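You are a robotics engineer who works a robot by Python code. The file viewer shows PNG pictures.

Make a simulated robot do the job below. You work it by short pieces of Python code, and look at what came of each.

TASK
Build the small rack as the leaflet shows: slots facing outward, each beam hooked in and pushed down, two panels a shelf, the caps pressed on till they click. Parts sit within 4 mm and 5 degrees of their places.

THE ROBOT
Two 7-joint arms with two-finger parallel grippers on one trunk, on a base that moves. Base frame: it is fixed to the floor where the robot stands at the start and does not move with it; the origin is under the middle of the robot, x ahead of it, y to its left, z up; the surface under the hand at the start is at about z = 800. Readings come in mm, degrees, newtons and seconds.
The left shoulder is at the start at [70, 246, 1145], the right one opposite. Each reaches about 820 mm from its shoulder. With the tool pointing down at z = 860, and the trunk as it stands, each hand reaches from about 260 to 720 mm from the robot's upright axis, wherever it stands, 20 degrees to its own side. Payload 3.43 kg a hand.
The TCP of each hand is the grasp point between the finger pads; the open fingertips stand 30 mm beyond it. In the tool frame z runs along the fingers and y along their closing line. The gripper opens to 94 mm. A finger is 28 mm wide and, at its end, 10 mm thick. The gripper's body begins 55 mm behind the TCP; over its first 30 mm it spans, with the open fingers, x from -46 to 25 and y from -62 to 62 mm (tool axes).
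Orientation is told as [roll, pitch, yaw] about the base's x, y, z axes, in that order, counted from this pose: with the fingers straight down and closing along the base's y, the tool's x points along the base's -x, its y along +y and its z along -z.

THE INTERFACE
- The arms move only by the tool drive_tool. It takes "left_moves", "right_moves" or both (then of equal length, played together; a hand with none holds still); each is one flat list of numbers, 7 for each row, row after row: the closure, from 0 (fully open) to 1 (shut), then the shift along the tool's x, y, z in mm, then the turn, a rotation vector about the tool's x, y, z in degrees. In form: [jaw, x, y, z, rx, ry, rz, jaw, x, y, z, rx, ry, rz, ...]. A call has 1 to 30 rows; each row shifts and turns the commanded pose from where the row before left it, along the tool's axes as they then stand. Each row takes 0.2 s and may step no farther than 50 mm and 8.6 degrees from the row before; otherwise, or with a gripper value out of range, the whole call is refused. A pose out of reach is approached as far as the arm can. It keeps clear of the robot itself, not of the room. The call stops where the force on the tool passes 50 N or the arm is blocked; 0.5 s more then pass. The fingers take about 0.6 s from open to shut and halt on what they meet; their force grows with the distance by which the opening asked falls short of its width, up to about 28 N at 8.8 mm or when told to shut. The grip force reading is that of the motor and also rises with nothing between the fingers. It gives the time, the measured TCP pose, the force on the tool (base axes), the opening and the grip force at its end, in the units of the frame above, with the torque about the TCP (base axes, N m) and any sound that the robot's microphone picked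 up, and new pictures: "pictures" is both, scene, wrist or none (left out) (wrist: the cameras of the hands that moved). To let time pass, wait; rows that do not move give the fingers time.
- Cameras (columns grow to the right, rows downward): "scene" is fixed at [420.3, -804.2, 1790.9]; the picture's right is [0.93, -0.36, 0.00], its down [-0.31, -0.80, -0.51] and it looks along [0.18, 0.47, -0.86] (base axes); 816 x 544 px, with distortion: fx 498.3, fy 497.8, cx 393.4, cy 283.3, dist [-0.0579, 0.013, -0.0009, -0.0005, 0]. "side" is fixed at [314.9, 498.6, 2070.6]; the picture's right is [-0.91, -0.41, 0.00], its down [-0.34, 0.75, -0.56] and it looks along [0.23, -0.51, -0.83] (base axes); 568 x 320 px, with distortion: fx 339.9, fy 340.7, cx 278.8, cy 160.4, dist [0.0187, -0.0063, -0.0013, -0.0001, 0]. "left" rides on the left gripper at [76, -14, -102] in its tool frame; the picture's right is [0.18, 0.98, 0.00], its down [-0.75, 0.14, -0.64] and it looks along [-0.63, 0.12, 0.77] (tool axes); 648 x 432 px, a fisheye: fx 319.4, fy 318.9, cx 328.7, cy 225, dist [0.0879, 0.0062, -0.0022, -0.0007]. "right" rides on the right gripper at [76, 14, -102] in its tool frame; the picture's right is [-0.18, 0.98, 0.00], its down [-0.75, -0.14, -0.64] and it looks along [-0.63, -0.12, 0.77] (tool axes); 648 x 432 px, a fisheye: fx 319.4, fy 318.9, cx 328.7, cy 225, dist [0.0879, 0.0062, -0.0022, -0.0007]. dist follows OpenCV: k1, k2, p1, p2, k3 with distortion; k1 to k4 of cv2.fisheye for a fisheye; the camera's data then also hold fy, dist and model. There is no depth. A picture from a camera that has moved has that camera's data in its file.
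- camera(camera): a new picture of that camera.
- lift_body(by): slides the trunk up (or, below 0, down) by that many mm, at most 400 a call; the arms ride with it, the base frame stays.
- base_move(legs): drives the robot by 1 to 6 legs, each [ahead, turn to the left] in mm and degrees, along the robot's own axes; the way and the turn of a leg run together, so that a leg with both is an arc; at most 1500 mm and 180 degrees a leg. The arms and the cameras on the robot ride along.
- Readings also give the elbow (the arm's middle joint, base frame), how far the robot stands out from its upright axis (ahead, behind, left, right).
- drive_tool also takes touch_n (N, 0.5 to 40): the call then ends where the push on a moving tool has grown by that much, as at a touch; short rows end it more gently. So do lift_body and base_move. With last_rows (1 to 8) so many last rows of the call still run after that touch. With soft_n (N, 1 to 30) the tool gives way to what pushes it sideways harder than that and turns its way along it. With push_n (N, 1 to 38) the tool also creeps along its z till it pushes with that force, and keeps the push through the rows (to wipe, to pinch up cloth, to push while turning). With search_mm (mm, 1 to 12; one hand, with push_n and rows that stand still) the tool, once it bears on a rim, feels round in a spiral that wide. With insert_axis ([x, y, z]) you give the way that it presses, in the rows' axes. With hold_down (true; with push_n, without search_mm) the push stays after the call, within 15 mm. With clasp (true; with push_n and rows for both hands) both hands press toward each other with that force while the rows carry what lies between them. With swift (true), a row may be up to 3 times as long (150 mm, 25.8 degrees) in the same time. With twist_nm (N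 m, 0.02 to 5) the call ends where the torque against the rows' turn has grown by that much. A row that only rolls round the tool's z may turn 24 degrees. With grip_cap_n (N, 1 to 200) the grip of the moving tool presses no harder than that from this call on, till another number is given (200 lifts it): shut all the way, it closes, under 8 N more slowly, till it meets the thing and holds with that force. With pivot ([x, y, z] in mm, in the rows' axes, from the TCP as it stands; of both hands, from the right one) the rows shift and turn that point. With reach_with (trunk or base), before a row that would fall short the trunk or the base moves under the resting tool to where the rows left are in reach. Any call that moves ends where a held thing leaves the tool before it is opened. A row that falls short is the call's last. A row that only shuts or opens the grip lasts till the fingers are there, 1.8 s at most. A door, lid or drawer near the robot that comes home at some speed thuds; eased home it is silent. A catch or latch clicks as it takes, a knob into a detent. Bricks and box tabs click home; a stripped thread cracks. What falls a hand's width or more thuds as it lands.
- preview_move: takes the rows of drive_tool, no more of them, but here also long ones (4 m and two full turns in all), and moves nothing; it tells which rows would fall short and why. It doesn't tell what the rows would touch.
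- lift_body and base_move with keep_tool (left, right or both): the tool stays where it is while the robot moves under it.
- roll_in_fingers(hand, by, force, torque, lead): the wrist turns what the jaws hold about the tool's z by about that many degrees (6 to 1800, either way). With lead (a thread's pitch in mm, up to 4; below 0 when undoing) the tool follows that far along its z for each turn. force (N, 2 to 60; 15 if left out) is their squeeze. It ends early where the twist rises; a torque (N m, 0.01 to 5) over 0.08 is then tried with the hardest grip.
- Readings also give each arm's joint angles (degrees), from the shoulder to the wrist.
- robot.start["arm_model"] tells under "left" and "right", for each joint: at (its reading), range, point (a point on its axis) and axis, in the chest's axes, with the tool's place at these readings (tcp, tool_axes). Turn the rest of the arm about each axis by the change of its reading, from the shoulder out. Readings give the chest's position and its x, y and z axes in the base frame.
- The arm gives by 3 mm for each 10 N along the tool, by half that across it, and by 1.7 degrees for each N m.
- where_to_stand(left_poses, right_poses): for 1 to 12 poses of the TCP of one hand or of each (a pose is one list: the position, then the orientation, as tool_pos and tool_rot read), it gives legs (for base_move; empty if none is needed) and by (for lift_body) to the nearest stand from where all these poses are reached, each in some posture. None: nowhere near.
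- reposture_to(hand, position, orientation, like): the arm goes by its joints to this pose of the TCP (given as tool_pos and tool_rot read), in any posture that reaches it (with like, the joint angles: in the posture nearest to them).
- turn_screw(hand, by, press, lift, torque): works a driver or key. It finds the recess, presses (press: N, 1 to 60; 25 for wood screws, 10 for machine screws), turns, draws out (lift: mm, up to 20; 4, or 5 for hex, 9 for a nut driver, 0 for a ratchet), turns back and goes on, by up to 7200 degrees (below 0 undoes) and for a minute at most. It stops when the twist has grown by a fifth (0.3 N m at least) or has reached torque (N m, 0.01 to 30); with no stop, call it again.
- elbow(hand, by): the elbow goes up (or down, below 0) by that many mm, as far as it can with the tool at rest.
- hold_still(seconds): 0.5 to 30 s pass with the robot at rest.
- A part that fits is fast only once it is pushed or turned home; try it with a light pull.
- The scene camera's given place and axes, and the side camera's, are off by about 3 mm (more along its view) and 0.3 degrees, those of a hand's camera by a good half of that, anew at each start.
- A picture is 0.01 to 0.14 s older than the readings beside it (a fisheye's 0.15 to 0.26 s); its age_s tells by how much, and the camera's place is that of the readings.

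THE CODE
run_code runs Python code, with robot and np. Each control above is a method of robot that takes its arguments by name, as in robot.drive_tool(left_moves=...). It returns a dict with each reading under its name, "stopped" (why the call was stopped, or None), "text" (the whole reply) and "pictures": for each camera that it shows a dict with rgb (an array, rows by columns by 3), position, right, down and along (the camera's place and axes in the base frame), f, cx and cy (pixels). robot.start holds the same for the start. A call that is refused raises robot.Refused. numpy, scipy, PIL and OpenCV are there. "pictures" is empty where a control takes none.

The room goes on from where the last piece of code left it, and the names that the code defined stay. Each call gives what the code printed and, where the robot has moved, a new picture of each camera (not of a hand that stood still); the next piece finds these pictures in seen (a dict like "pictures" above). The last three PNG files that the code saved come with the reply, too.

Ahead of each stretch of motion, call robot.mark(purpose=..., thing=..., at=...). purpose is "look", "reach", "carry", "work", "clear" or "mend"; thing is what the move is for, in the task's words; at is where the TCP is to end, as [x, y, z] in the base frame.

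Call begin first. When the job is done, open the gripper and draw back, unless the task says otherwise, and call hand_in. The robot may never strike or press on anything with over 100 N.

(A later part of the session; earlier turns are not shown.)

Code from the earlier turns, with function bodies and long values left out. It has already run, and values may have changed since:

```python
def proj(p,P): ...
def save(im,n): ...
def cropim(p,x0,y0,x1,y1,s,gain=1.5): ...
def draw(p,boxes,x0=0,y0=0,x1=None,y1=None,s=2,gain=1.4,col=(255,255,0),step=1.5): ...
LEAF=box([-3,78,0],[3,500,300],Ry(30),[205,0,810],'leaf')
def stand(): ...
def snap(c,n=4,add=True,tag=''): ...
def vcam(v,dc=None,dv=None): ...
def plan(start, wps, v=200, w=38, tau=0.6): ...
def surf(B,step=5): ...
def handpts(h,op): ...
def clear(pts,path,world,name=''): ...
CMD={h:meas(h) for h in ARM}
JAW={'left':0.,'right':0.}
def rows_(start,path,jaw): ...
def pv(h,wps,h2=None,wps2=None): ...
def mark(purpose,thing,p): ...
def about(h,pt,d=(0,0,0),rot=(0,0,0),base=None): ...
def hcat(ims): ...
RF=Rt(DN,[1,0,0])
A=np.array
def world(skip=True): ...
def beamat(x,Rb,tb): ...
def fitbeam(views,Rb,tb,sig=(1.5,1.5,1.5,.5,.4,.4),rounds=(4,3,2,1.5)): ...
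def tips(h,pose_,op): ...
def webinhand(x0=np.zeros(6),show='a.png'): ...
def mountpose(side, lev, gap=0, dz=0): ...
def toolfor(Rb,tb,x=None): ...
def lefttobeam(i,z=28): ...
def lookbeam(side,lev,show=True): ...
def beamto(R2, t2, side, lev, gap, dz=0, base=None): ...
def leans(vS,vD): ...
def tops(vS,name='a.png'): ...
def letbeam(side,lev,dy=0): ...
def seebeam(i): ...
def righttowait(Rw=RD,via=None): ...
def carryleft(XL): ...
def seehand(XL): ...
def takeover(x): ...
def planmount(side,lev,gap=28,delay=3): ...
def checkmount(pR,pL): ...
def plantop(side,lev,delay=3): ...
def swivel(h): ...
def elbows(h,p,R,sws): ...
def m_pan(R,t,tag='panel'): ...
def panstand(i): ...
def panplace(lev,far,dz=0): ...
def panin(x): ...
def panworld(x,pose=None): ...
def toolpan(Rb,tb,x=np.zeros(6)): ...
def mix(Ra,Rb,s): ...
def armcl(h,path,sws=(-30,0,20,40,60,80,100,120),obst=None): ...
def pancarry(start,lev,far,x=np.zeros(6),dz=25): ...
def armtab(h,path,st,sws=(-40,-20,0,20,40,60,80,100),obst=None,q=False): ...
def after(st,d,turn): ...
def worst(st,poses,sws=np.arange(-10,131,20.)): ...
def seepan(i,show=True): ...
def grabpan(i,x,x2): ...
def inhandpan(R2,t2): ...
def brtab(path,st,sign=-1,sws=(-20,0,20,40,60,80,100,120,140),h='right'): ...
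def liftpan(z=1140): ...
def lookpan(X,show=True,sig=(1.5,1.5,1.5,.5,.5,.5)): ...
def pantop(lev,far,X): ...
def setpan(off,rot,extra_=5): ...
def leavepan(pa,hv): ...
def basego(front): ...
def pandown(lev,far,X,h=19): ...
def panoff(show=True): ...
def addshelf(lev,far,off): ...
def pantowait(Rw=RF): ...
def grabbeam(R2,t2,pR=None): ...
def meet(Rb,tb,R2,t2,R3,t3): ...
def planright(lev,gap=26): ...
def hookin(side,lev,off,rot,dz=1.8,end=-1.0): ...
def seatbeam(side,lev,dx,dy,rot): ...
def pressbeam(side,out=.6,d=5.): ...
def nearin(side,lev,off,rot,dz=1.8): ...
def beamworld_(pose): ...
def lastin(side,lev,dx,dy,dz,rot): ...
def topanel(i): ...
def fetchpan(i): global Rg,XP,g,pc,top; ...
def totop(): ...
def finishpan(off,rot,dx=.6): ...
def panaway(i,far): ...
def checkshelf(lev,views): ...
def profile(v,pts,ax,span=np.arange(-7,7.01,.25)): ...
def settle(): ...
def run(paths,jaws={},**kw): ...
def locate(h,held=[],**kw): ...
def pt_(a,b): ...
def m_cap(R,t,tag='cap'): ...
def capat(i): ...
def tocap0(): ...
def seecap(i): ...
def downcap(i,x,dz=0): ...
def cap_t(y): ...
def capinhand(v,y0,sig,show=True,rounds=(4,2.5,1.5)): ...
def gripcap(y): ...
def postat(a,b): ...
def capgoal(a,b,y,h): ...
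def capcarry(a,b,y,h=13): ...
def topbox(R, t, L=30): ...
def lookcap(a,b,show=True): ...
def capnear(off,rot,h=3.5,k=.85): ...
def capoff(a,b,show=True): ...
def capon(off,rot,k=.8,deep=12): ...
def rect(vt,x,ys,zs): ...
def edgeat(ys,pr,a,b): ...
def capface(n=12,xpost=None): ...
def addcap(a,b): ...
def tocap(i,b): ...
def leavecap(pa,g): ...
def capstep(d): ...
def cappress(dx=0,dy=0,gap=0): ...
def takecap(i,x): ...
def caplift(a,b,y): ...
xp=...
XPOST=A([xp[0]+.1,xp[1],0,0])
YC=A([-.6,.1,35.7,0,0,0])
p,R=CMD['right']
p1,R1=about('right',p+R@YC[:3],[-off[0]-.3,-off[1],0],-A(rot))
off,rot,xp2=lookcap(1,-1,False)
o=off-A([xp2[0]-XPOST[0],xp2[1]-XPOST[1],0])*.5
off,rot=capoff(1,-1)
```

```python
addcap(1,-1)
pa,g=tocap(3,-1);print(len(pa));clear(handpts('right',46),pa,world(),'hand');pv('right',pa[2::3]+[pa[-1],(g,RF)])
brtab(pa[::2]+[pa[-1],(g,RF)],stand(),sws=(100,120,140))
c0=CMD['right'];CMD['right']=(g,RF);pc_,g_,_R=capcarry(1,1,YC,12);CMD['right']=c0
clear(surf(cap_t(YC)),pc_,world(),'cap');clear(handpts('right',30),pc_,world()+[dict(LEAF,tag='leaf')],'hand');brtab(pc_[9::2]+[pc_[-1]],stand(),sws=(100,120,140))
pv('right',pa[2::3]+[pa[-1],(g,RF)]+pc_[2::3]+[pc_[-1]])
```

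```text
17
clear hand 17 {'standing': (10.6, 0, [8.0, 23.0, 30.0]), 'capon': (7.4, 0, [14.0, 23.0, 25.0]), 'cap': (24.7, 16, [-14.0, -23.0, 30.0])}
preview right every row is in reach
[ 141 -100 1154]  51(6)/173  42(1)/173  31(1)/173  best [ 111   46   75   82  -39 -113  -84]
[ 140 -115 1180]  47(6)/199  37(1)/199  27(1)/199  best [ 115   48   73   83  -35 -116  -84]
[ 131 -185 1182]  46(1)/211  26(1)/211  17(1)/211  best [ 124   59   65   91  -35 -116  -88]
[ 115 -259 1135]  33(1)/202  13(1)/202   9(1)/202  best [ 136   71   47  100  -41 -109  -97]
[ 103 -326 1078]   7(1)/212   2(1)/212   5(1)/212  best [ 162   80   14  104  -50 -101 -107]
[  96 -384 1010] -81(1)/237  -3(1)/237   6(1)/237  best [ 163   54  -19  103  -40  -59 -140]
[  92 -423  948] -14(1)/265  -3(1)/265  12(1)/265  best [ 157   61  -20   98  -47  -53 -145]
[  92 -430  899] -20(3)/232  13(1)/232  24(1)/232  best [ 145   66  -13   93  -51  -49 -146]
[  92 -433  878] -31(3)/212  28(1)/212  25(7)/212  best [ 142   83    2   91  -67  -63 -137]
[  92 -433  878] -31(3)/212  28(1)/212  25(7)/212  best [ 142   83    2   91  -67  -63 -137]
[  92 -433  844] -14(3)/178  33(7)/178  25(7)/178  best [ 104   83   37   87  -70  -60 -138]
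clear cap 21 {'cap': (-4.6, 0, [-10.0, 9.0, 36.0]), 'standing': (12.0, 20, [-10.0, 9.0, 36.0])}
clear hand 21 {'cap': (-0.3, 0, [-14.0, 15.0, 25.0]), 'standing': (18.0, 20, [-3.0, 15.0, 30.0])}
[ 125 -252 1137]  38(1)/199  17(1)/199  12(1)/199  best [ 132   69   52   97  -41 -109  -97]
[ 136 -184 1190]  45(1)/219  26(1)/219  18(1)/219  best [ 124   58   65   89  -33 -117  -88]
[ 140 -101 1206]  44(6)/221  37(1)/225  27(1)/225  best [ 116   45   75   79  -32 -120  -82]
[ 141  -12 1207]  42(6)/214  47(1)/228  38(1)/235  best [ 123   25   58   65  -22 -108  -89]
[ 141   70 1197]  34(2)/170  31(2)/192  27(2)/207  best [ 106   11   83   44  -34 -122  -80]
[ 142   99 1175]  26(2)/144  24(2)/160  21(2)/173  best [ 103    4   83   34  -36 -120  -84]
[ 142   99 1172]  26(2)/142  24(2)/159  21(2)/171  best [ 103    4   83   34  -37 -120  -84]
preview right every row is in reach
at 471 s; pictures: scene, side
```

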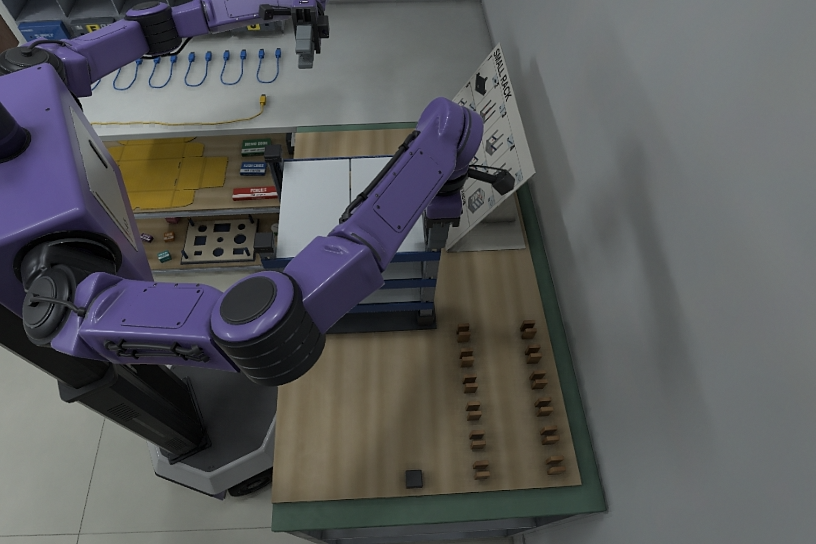

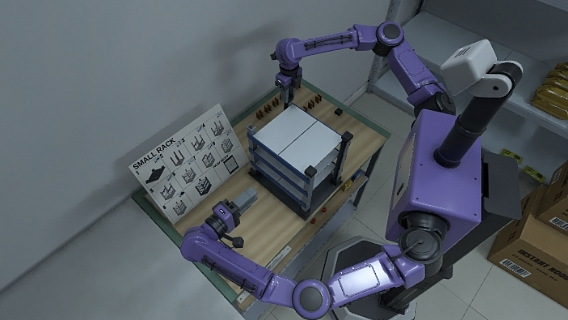

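```python
p,R=CMD['right']
pa=plan(CMD['right'],[(p+[0,0,30],R,90),(A([148,-165,1200.]),RF),(A([168,-310,1075.]),RF),(g+[38,12,105],RF),(g+[0,0,34],RF,130)],v=220,tau=.5)
clear(handpts('right',46),pa,world(),'hand');brtab(pa[::2]+[pa[-1]],stand(),sws=(100,120,140))
pr=robot.preview_move(right_moves=rows_(CMD['right'],pa+[(g,RF)],JAW['right']))['text'];print(pr)
if 'every row is in reach' in pr:
    r=leavecap(pa,g)
    x,R2,t2=seecap(3);print(swivel('right'))
    vS=snap('scene',8,False);u=proj(vcam(vS),postat(1,-1)[None])[0].astype(int);bx=(u[0]-18,u[1]-18,u[0]+18,u[1]+22)
    save(hcat([draw(vcam(vS),world(),*bx,20,2.2),cropim(vS['p'],*bx,20,2.2)]),'c.png')
```

```text
clear hand 18 {'standing': (10.6, 0, [8.0, 23.0, 30.0]), 'capon': (7.4, 0, [14.0, 23.0, 25.0]), 'cap': (24.7, 17, [-14.0, -23.0, 30.0])}
[ 141 -100 1154]  51(6)/173  42(1)/173  31(1)/173  best [ 111   46   75   82  -39 -113  -84]
[ 142 -112 1178]  47(6)/197  38(1)/197  28(1)/197  best [ 114   47   74   82  -35 -116  -84]
[ 149 -174 1184]  47(6)/210  31(1)/210  22(1)/210  best [ 120   55   68   85  -35 -116  -90]
[ 158 -238 1137]  48(1)/191  28(1)/191  20(1)/191  best [ 121   64   61   88  -41 -110 -100]
[ 164 -301 1081]  50(1)/192  27(1)/192  21(1)/192  best [ 120   72   57   88  -49 -103 -110]
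[ 152 -356 1022]  53(7)/212  24(1)/212  22(1)/212  best [ 116   80   55   90  -57  -96 -119]
[ 133 -406  963]  45(7)/247  22(1)/247  23(1)/247  best [  82   87   83   90  -64  -89 -127]
[ 112 -426  915] -20(3)/249  23(1)/249  24(7)/249  best [ 143   64   -9   90  -47  -52 -147]
[  94 -432  882] -31(3)/216  27(1)/216  25(7)/216  best [ 143   82    1   91  -66  -63 -137]
[  92 -433  878] -31(3)/212  28(1)/212  25(7)/212  best [ 142   83    2   91  -67  -63 -137]
every row is in reach
R t=471.5 p=[ 141.5  -98.4 1151.2] err=[0.8 1.6 0.8] rot=[ 0.44 -0.16  0.26] F=[-0.5  0.8  0. ] M=[-0.04 -0.01  0.  ] op=46.8 g=0.2 q=[ 118   44   64   82  -36 -106  -90] el=[ -66. -365. 1346.]
   >> left_mean force: [-0.43, 0.21, -0.13]
   >> right_mean force: [-0.26, -0.48, -0.55]
R t=475.6 p=[  95.1 -431.6  876. ] err=[ 3.1  0.9 -2. ] rot=[ 0.2 -0.4  0.1] F=[-0.7 -0.  -1.4] M=[ 0.03  0.01 -0.01] op=46.8 g=0.0 q=[ 104   89   45   90  -71  -69 -135] el=[-176. -530. 1238.]
locate right [  95.57 -432.05  876.92] vs read [ 0.04 -0.75 -0.87] [-0.13 -0.03  0.02] sg [0.66 0.63 0.63]
fit [ 3.34 -0.16  1.47  0.    0.    0.08] +- [0.18 0.05 0.36 0.02 0.02 0.2 ] n [123] med 0.09
tool - cap [ 0.25  0.64 66.49] [ 0.12 -0.47  0.13]
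(np.float64(112.0), np.float64(4.702715314498406))
at 476 s; pictures: scene, right, side, a.png, b.png, c.png
```

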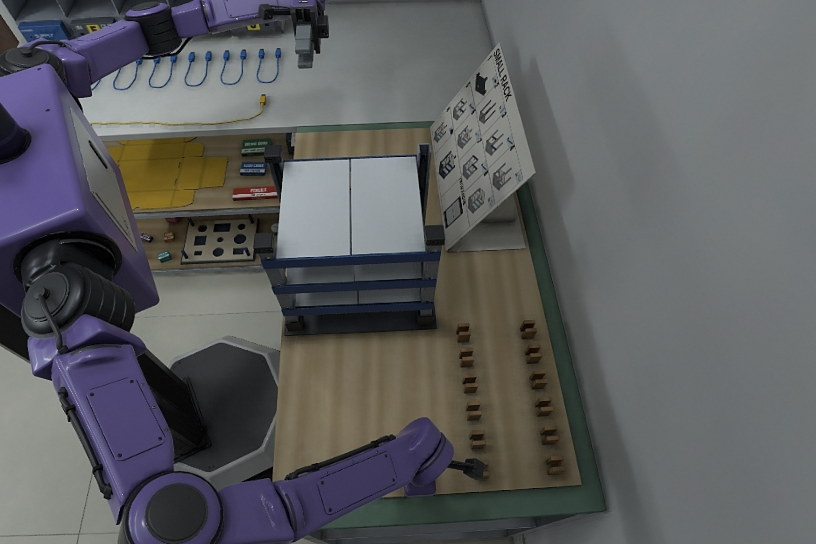

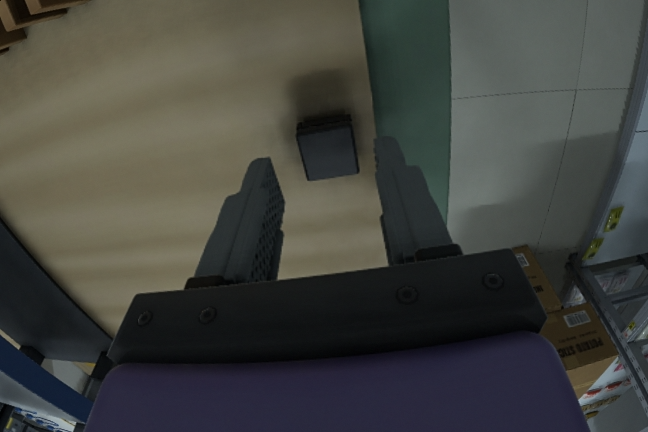

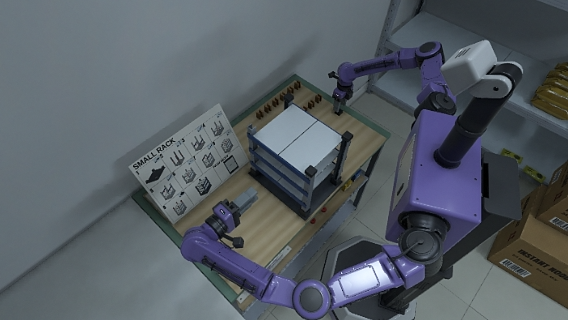

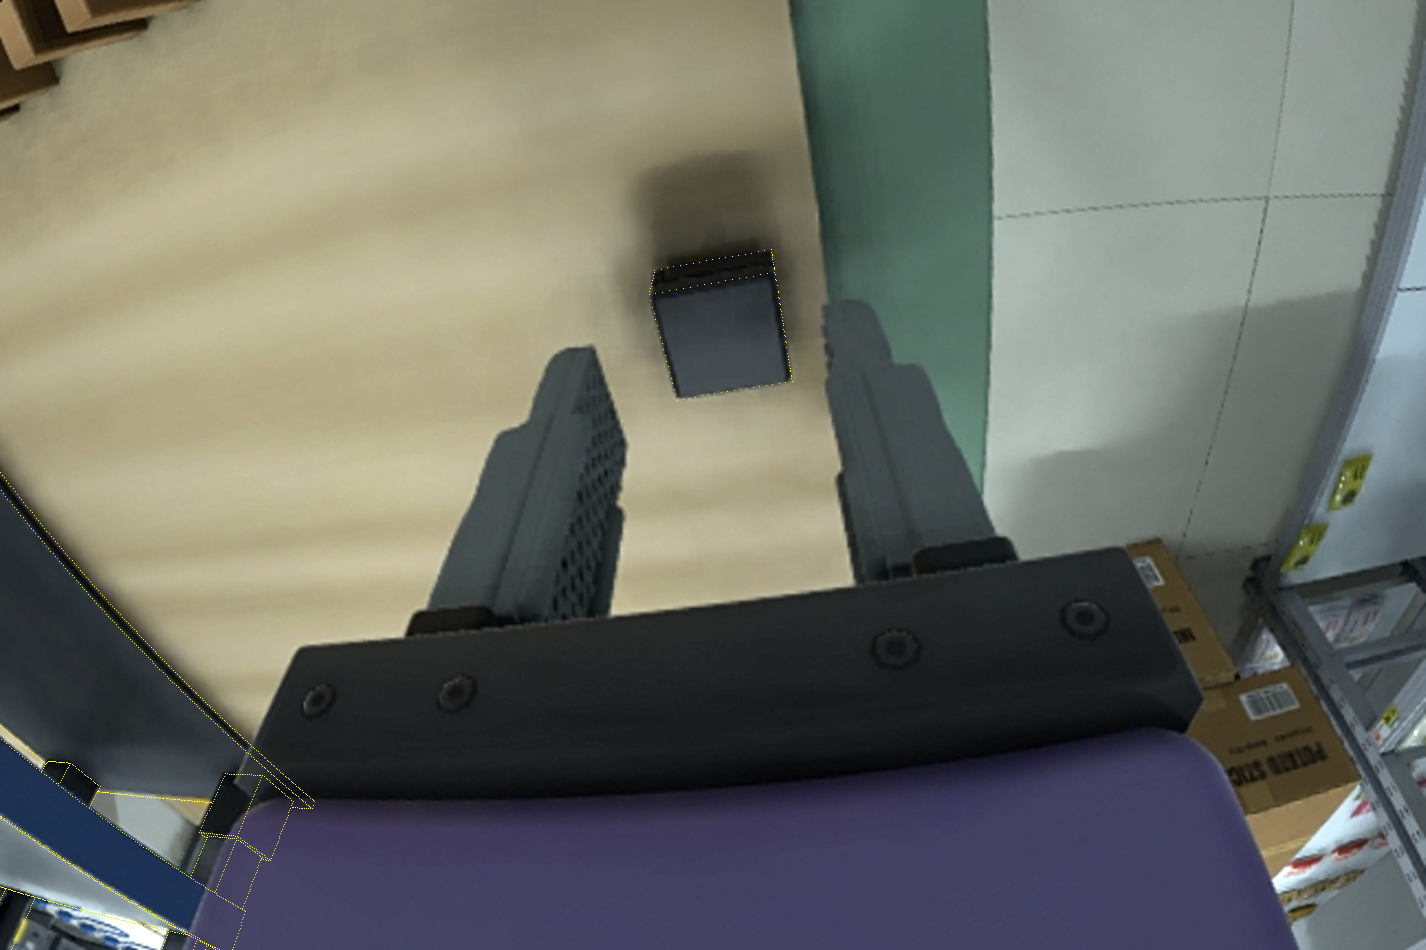

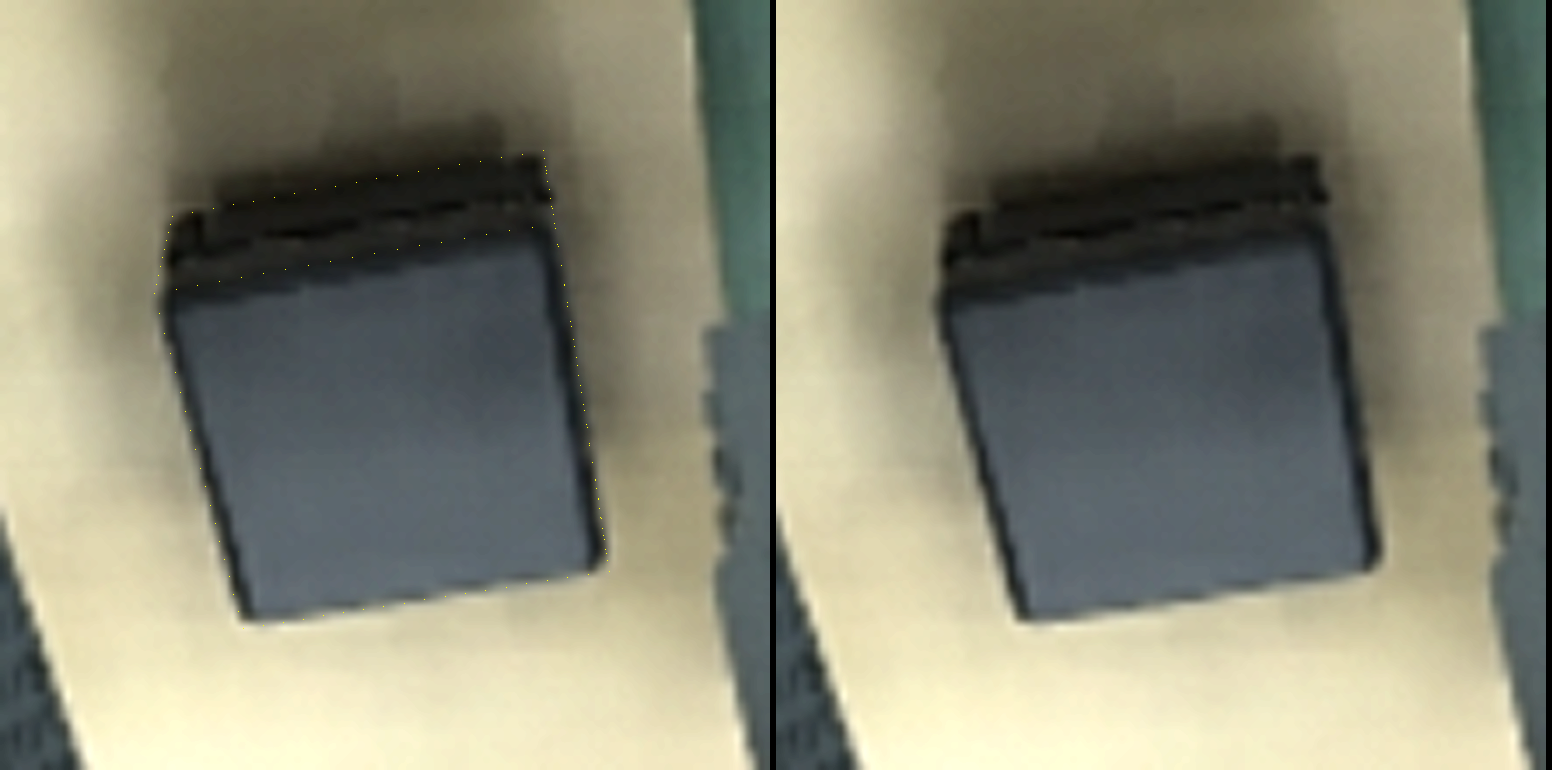

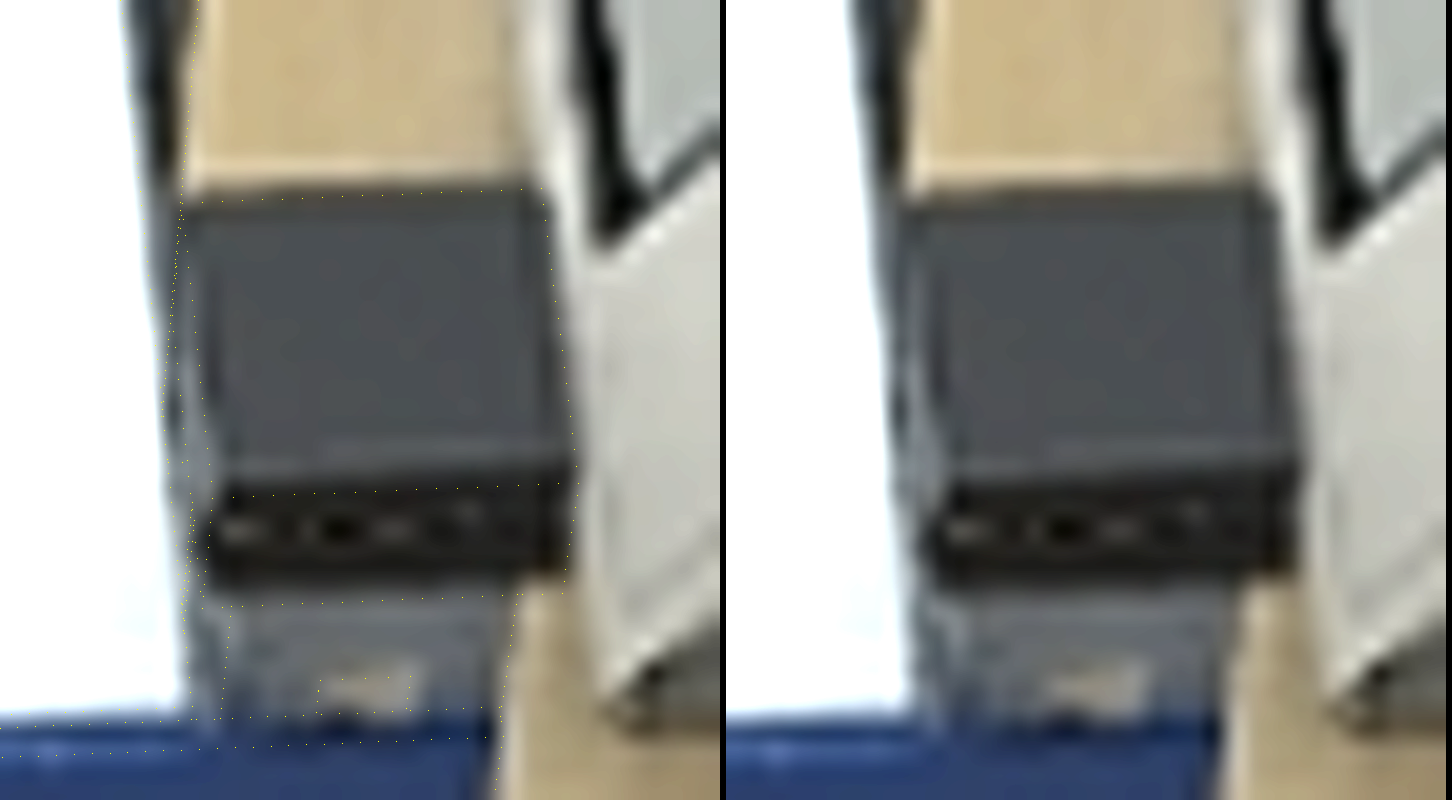

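```python
YC=takecap(3,x)
p,R=CMD['right'];g,Rg=capgoal(1,1,YC,10)
pc=plan(CMD['right'],[(p+[6,3,45],R,130),(p+[40,16,110],Rg),(A([168,-310,1075.]),Rg),(A([150,-175,1208.]),Rg),(g+[0,-70,38],Rg),(g+[0,-3,24],Rg),(g,Rg,80)],v=220,tau=.5)
clear(surf(cap_t(YC)),pc,world(),'cap');clear(handpts('right',30),pc,world()+[dict(LEAF,tag='leaf')],'hand');pv('right',pc+[(g-[0,0,22],Rg)]);print(g,len(pc))
```

```text
R t=477.5 p=[  92.8 -433.5  844.1] err=[-1.9 -0.8  0.1] rot=[ 0.3   0.2  -0.35] F=[-0.1  0.1  0.4] M=[ 0.02 -0.03 -0.01] op=46.8 g=0.0 q=[ 100   84   42   86  -69  -61 -138] el=[-158. -518. 1237.]
locate right [  93.18 -433.75  844.45] vs read [-0.01 -0.18 -0.13] [-0.03  0.    0.  ] sg [0.67 0.62 0.62]
tool - cap (located) [-1.47 -1.06 35.49] read [-1.47 -0.88 35.62]
fit [ 0.71 -0.05 35.15  0.01 -0.   -0.33] +- [0.15 0.04 0.24 0.05 0.05 0.17] n [157] med 0.08
R t=478.4 p=[  93.2 -433.4  844.4] err=[-0.   0.1 -0.2] rot=[ 0.02 -0.02  0.07] F=[-0.4  0.1  0.2] M=[ 0.01  0.04 -0.01] op=29.9 g=27.6 q=[ 100   84   42   86  -69  -61 -138] el=[-158. -519. 1239.]
   >> left_mean force: [0.14, 0.19, -0.06]
   >> right_mean force: [-0.01, -0.07, -0.08]
fit [ 0.97  0.3  33.94  0.02 -0.1  -0.02] +- [0.37 0.5  0.53 0.29 0.48 0.41] n [40] med 0.09
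YC [ 0.09  0.   36.2   0.    0.    0.  ]
clear cap 22 {'standing': (10.0, 21, [-9.0, 9.0, 36.0])}
clear hand 22 {'standing': (16.5, 21, [3.0, 15.0, 30.0])}
preview right every row is in reach
[ 140.81   99.4  1170.05] 22
at 478 s; pictures: scene, right, side, b.png
```

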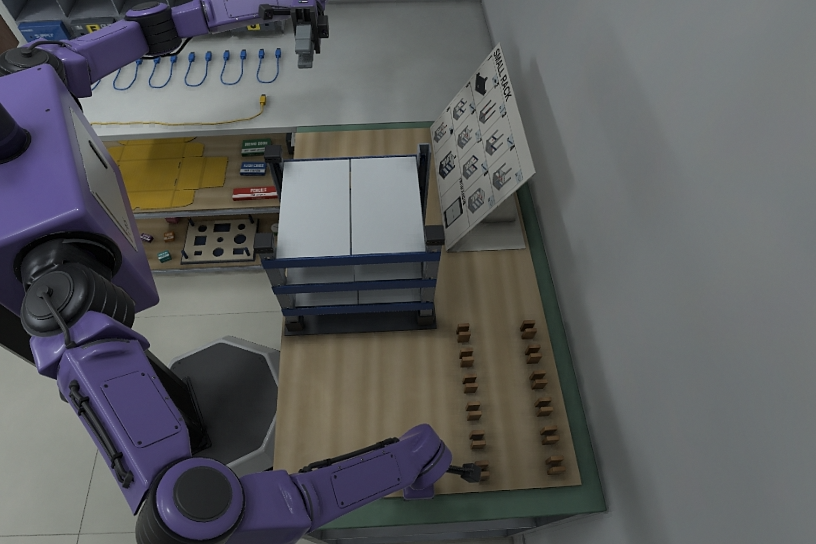

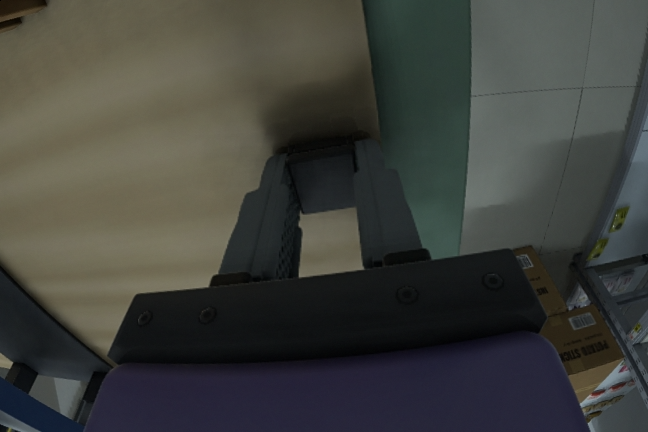

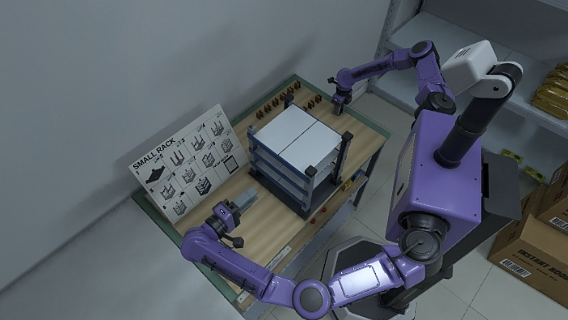

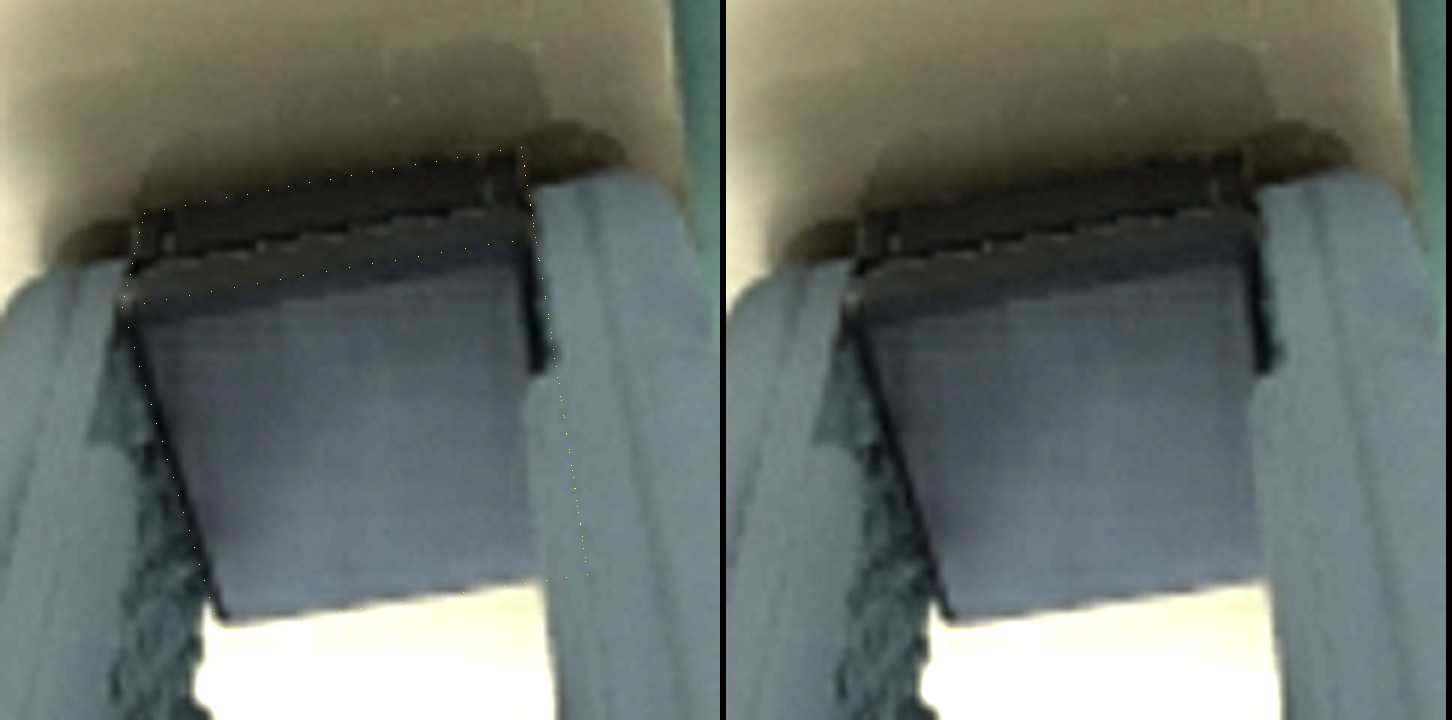

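```python
g,Rg=capgoal(1,1,YC,12.5)
pc=plan(CMD['right'],[(p+[6,3,45],R,130),(p+[40,16,110],Rg),(A([168,-310,1075.]),Rg),(A([150,-175,1208.]),Rg),(g+[0,-70,36],Rg),(g+[0,-3,22],Rg),(g,Rg,80)],v=220,tau=.5)
mark('carry','cap',g-[0,0,21.5])
r=run({'right':pc});settle()
off,rot,xp=lookcap(1,1);_=capface(xpost=YC[0]+12-off[0])
```

```text
R t=483.3 p=[ 137.2  102.5 1171.3] err=[-3.6  3.1 -1.3] rot=[-0.2   0.1   0.29] F=[ 1.1 -0.1 -0.8] M=[-0.01  0.03 -0.01] op=29.9 g=27.9 q=[ 109    2   64   34  -22 -113  -90] el=[ -80. -150. 1332.]
locate right [ 137.17  102.48 1170.89] vs read [-0.11  0.18 -1.3 ] [-0.14  0.09 -0.21] sg [0.23 0.14 0.22]
fit [ 0.18  0.26  0.58 -0.13] +- [0.16 0.06 0.34 0.27] n [70] med 0.17
cap rim - upright top [-3.92  2.63 10.26] rot [-0.31  0.17  0.21]
seams -12.05 12.2 mid 0.08 outer left (-15.3, 82.8)
upright edges (-9.2, 33.5) (13.7, 3.6)
at 484 s; pictures: scene, right, side, b.png, a.png
```

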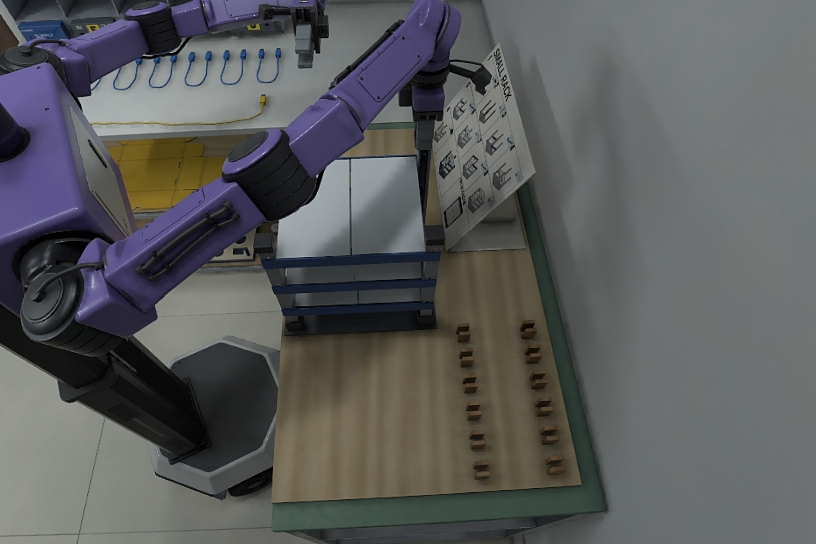

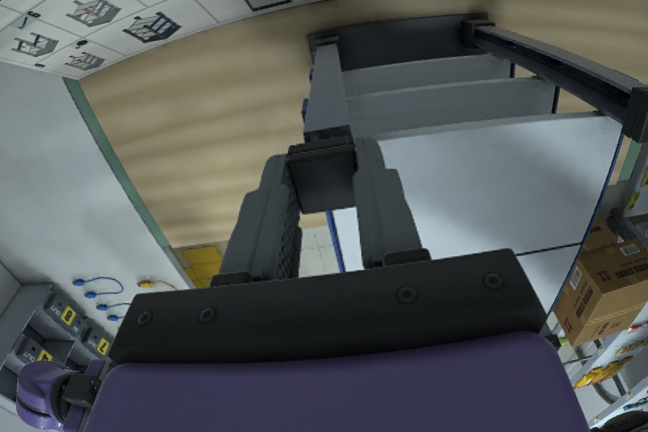

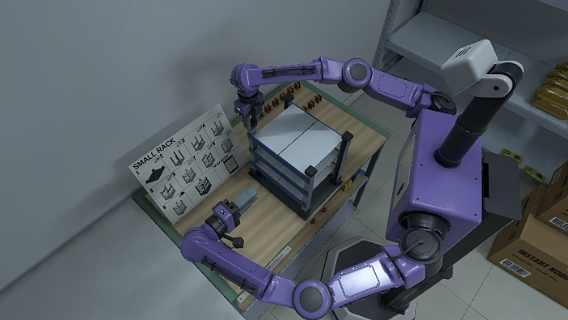

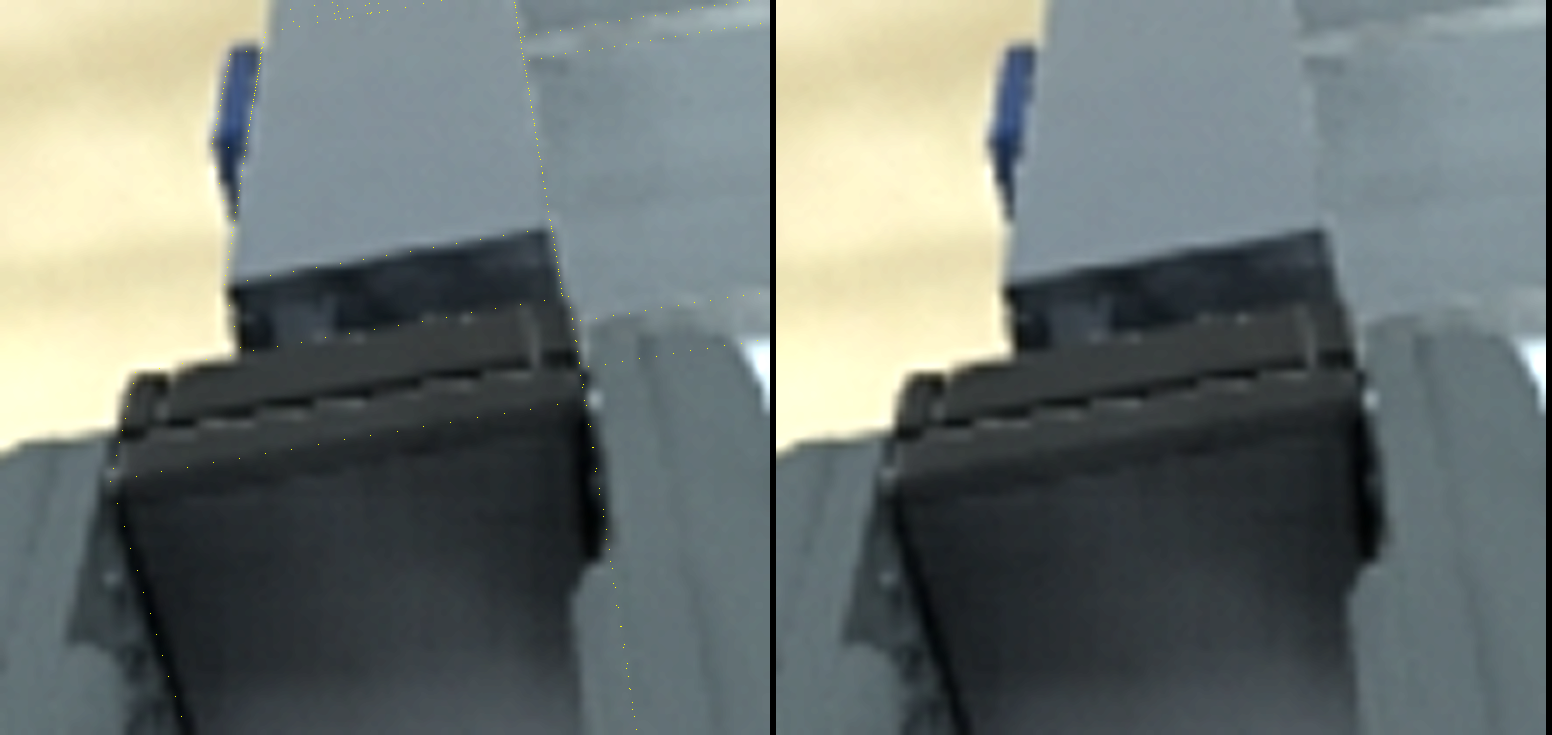

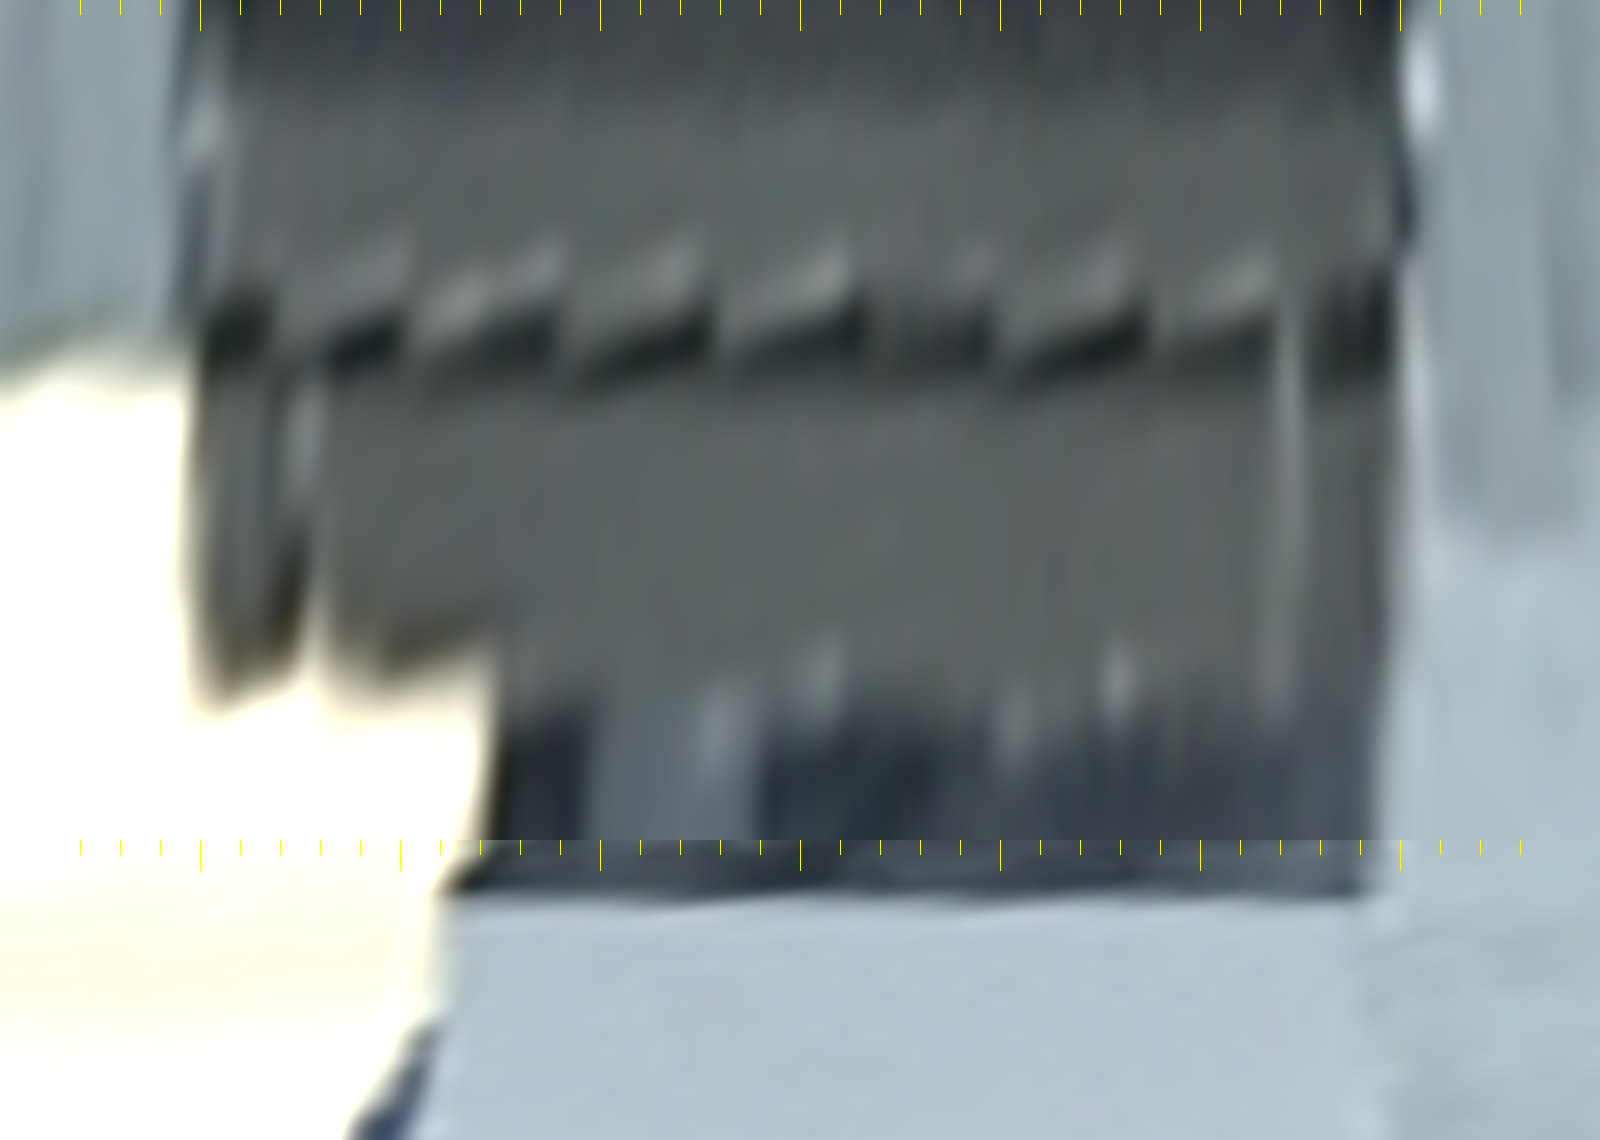

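```python
XPOST=A([0.,.26,0,0]);YC=A([.15,0,36.2,0,0,0])
off,rot=capoff(1,1,False)
r=capnear(off+[.3,0,0],rot,h=5,k=.65)
off,rot=capoff(1,1);_=capface(xpost=YC[0]+12-off[0])
```

```text
locate right [ 137.18  102.48 1170.89] vs read [-0.11  0.18 -1.29] [-0.14  0.08 -0.21] sg [0.23 0.14 0.22]
cap rim - upright top [-3.68  2.62 10.84] rot [-0.31  0.17  0.15] by reading [-3.57  2.44 12.13]
R t=485.2 p=[ 141.8  101.5 1166.2] err=[2.5 0.9 1.1] rot=[ 0.3  -0.3  -0.21] F=[-0.3  0.5 -0.2] M=[ 0.01  0.   -0.02] op=29.9 g=27.9 q=[ 109    2   63   35  -23 -111  -90] el=[ -77. -153. 1332.]
locate right [ 140.68  100.25 1166.06] vs read [-0.92 -0.97 -1.53] [-0.11  0.12 -0.06] sg [0.24 0.19 0.22]
cap rim - upright top [0.07 0.66 6.01] rot [ 0.11 -0.23 -0.21] by reading [0.99 1.63 7.54]
seams -12.05 12.25 mid 0.1 outer left (-15.3, 81.8)
upright edges (-11.15, 39.6) (13.5, 10.8)
at 485 s; pictures: scene, right, side, b.png, a.png
```

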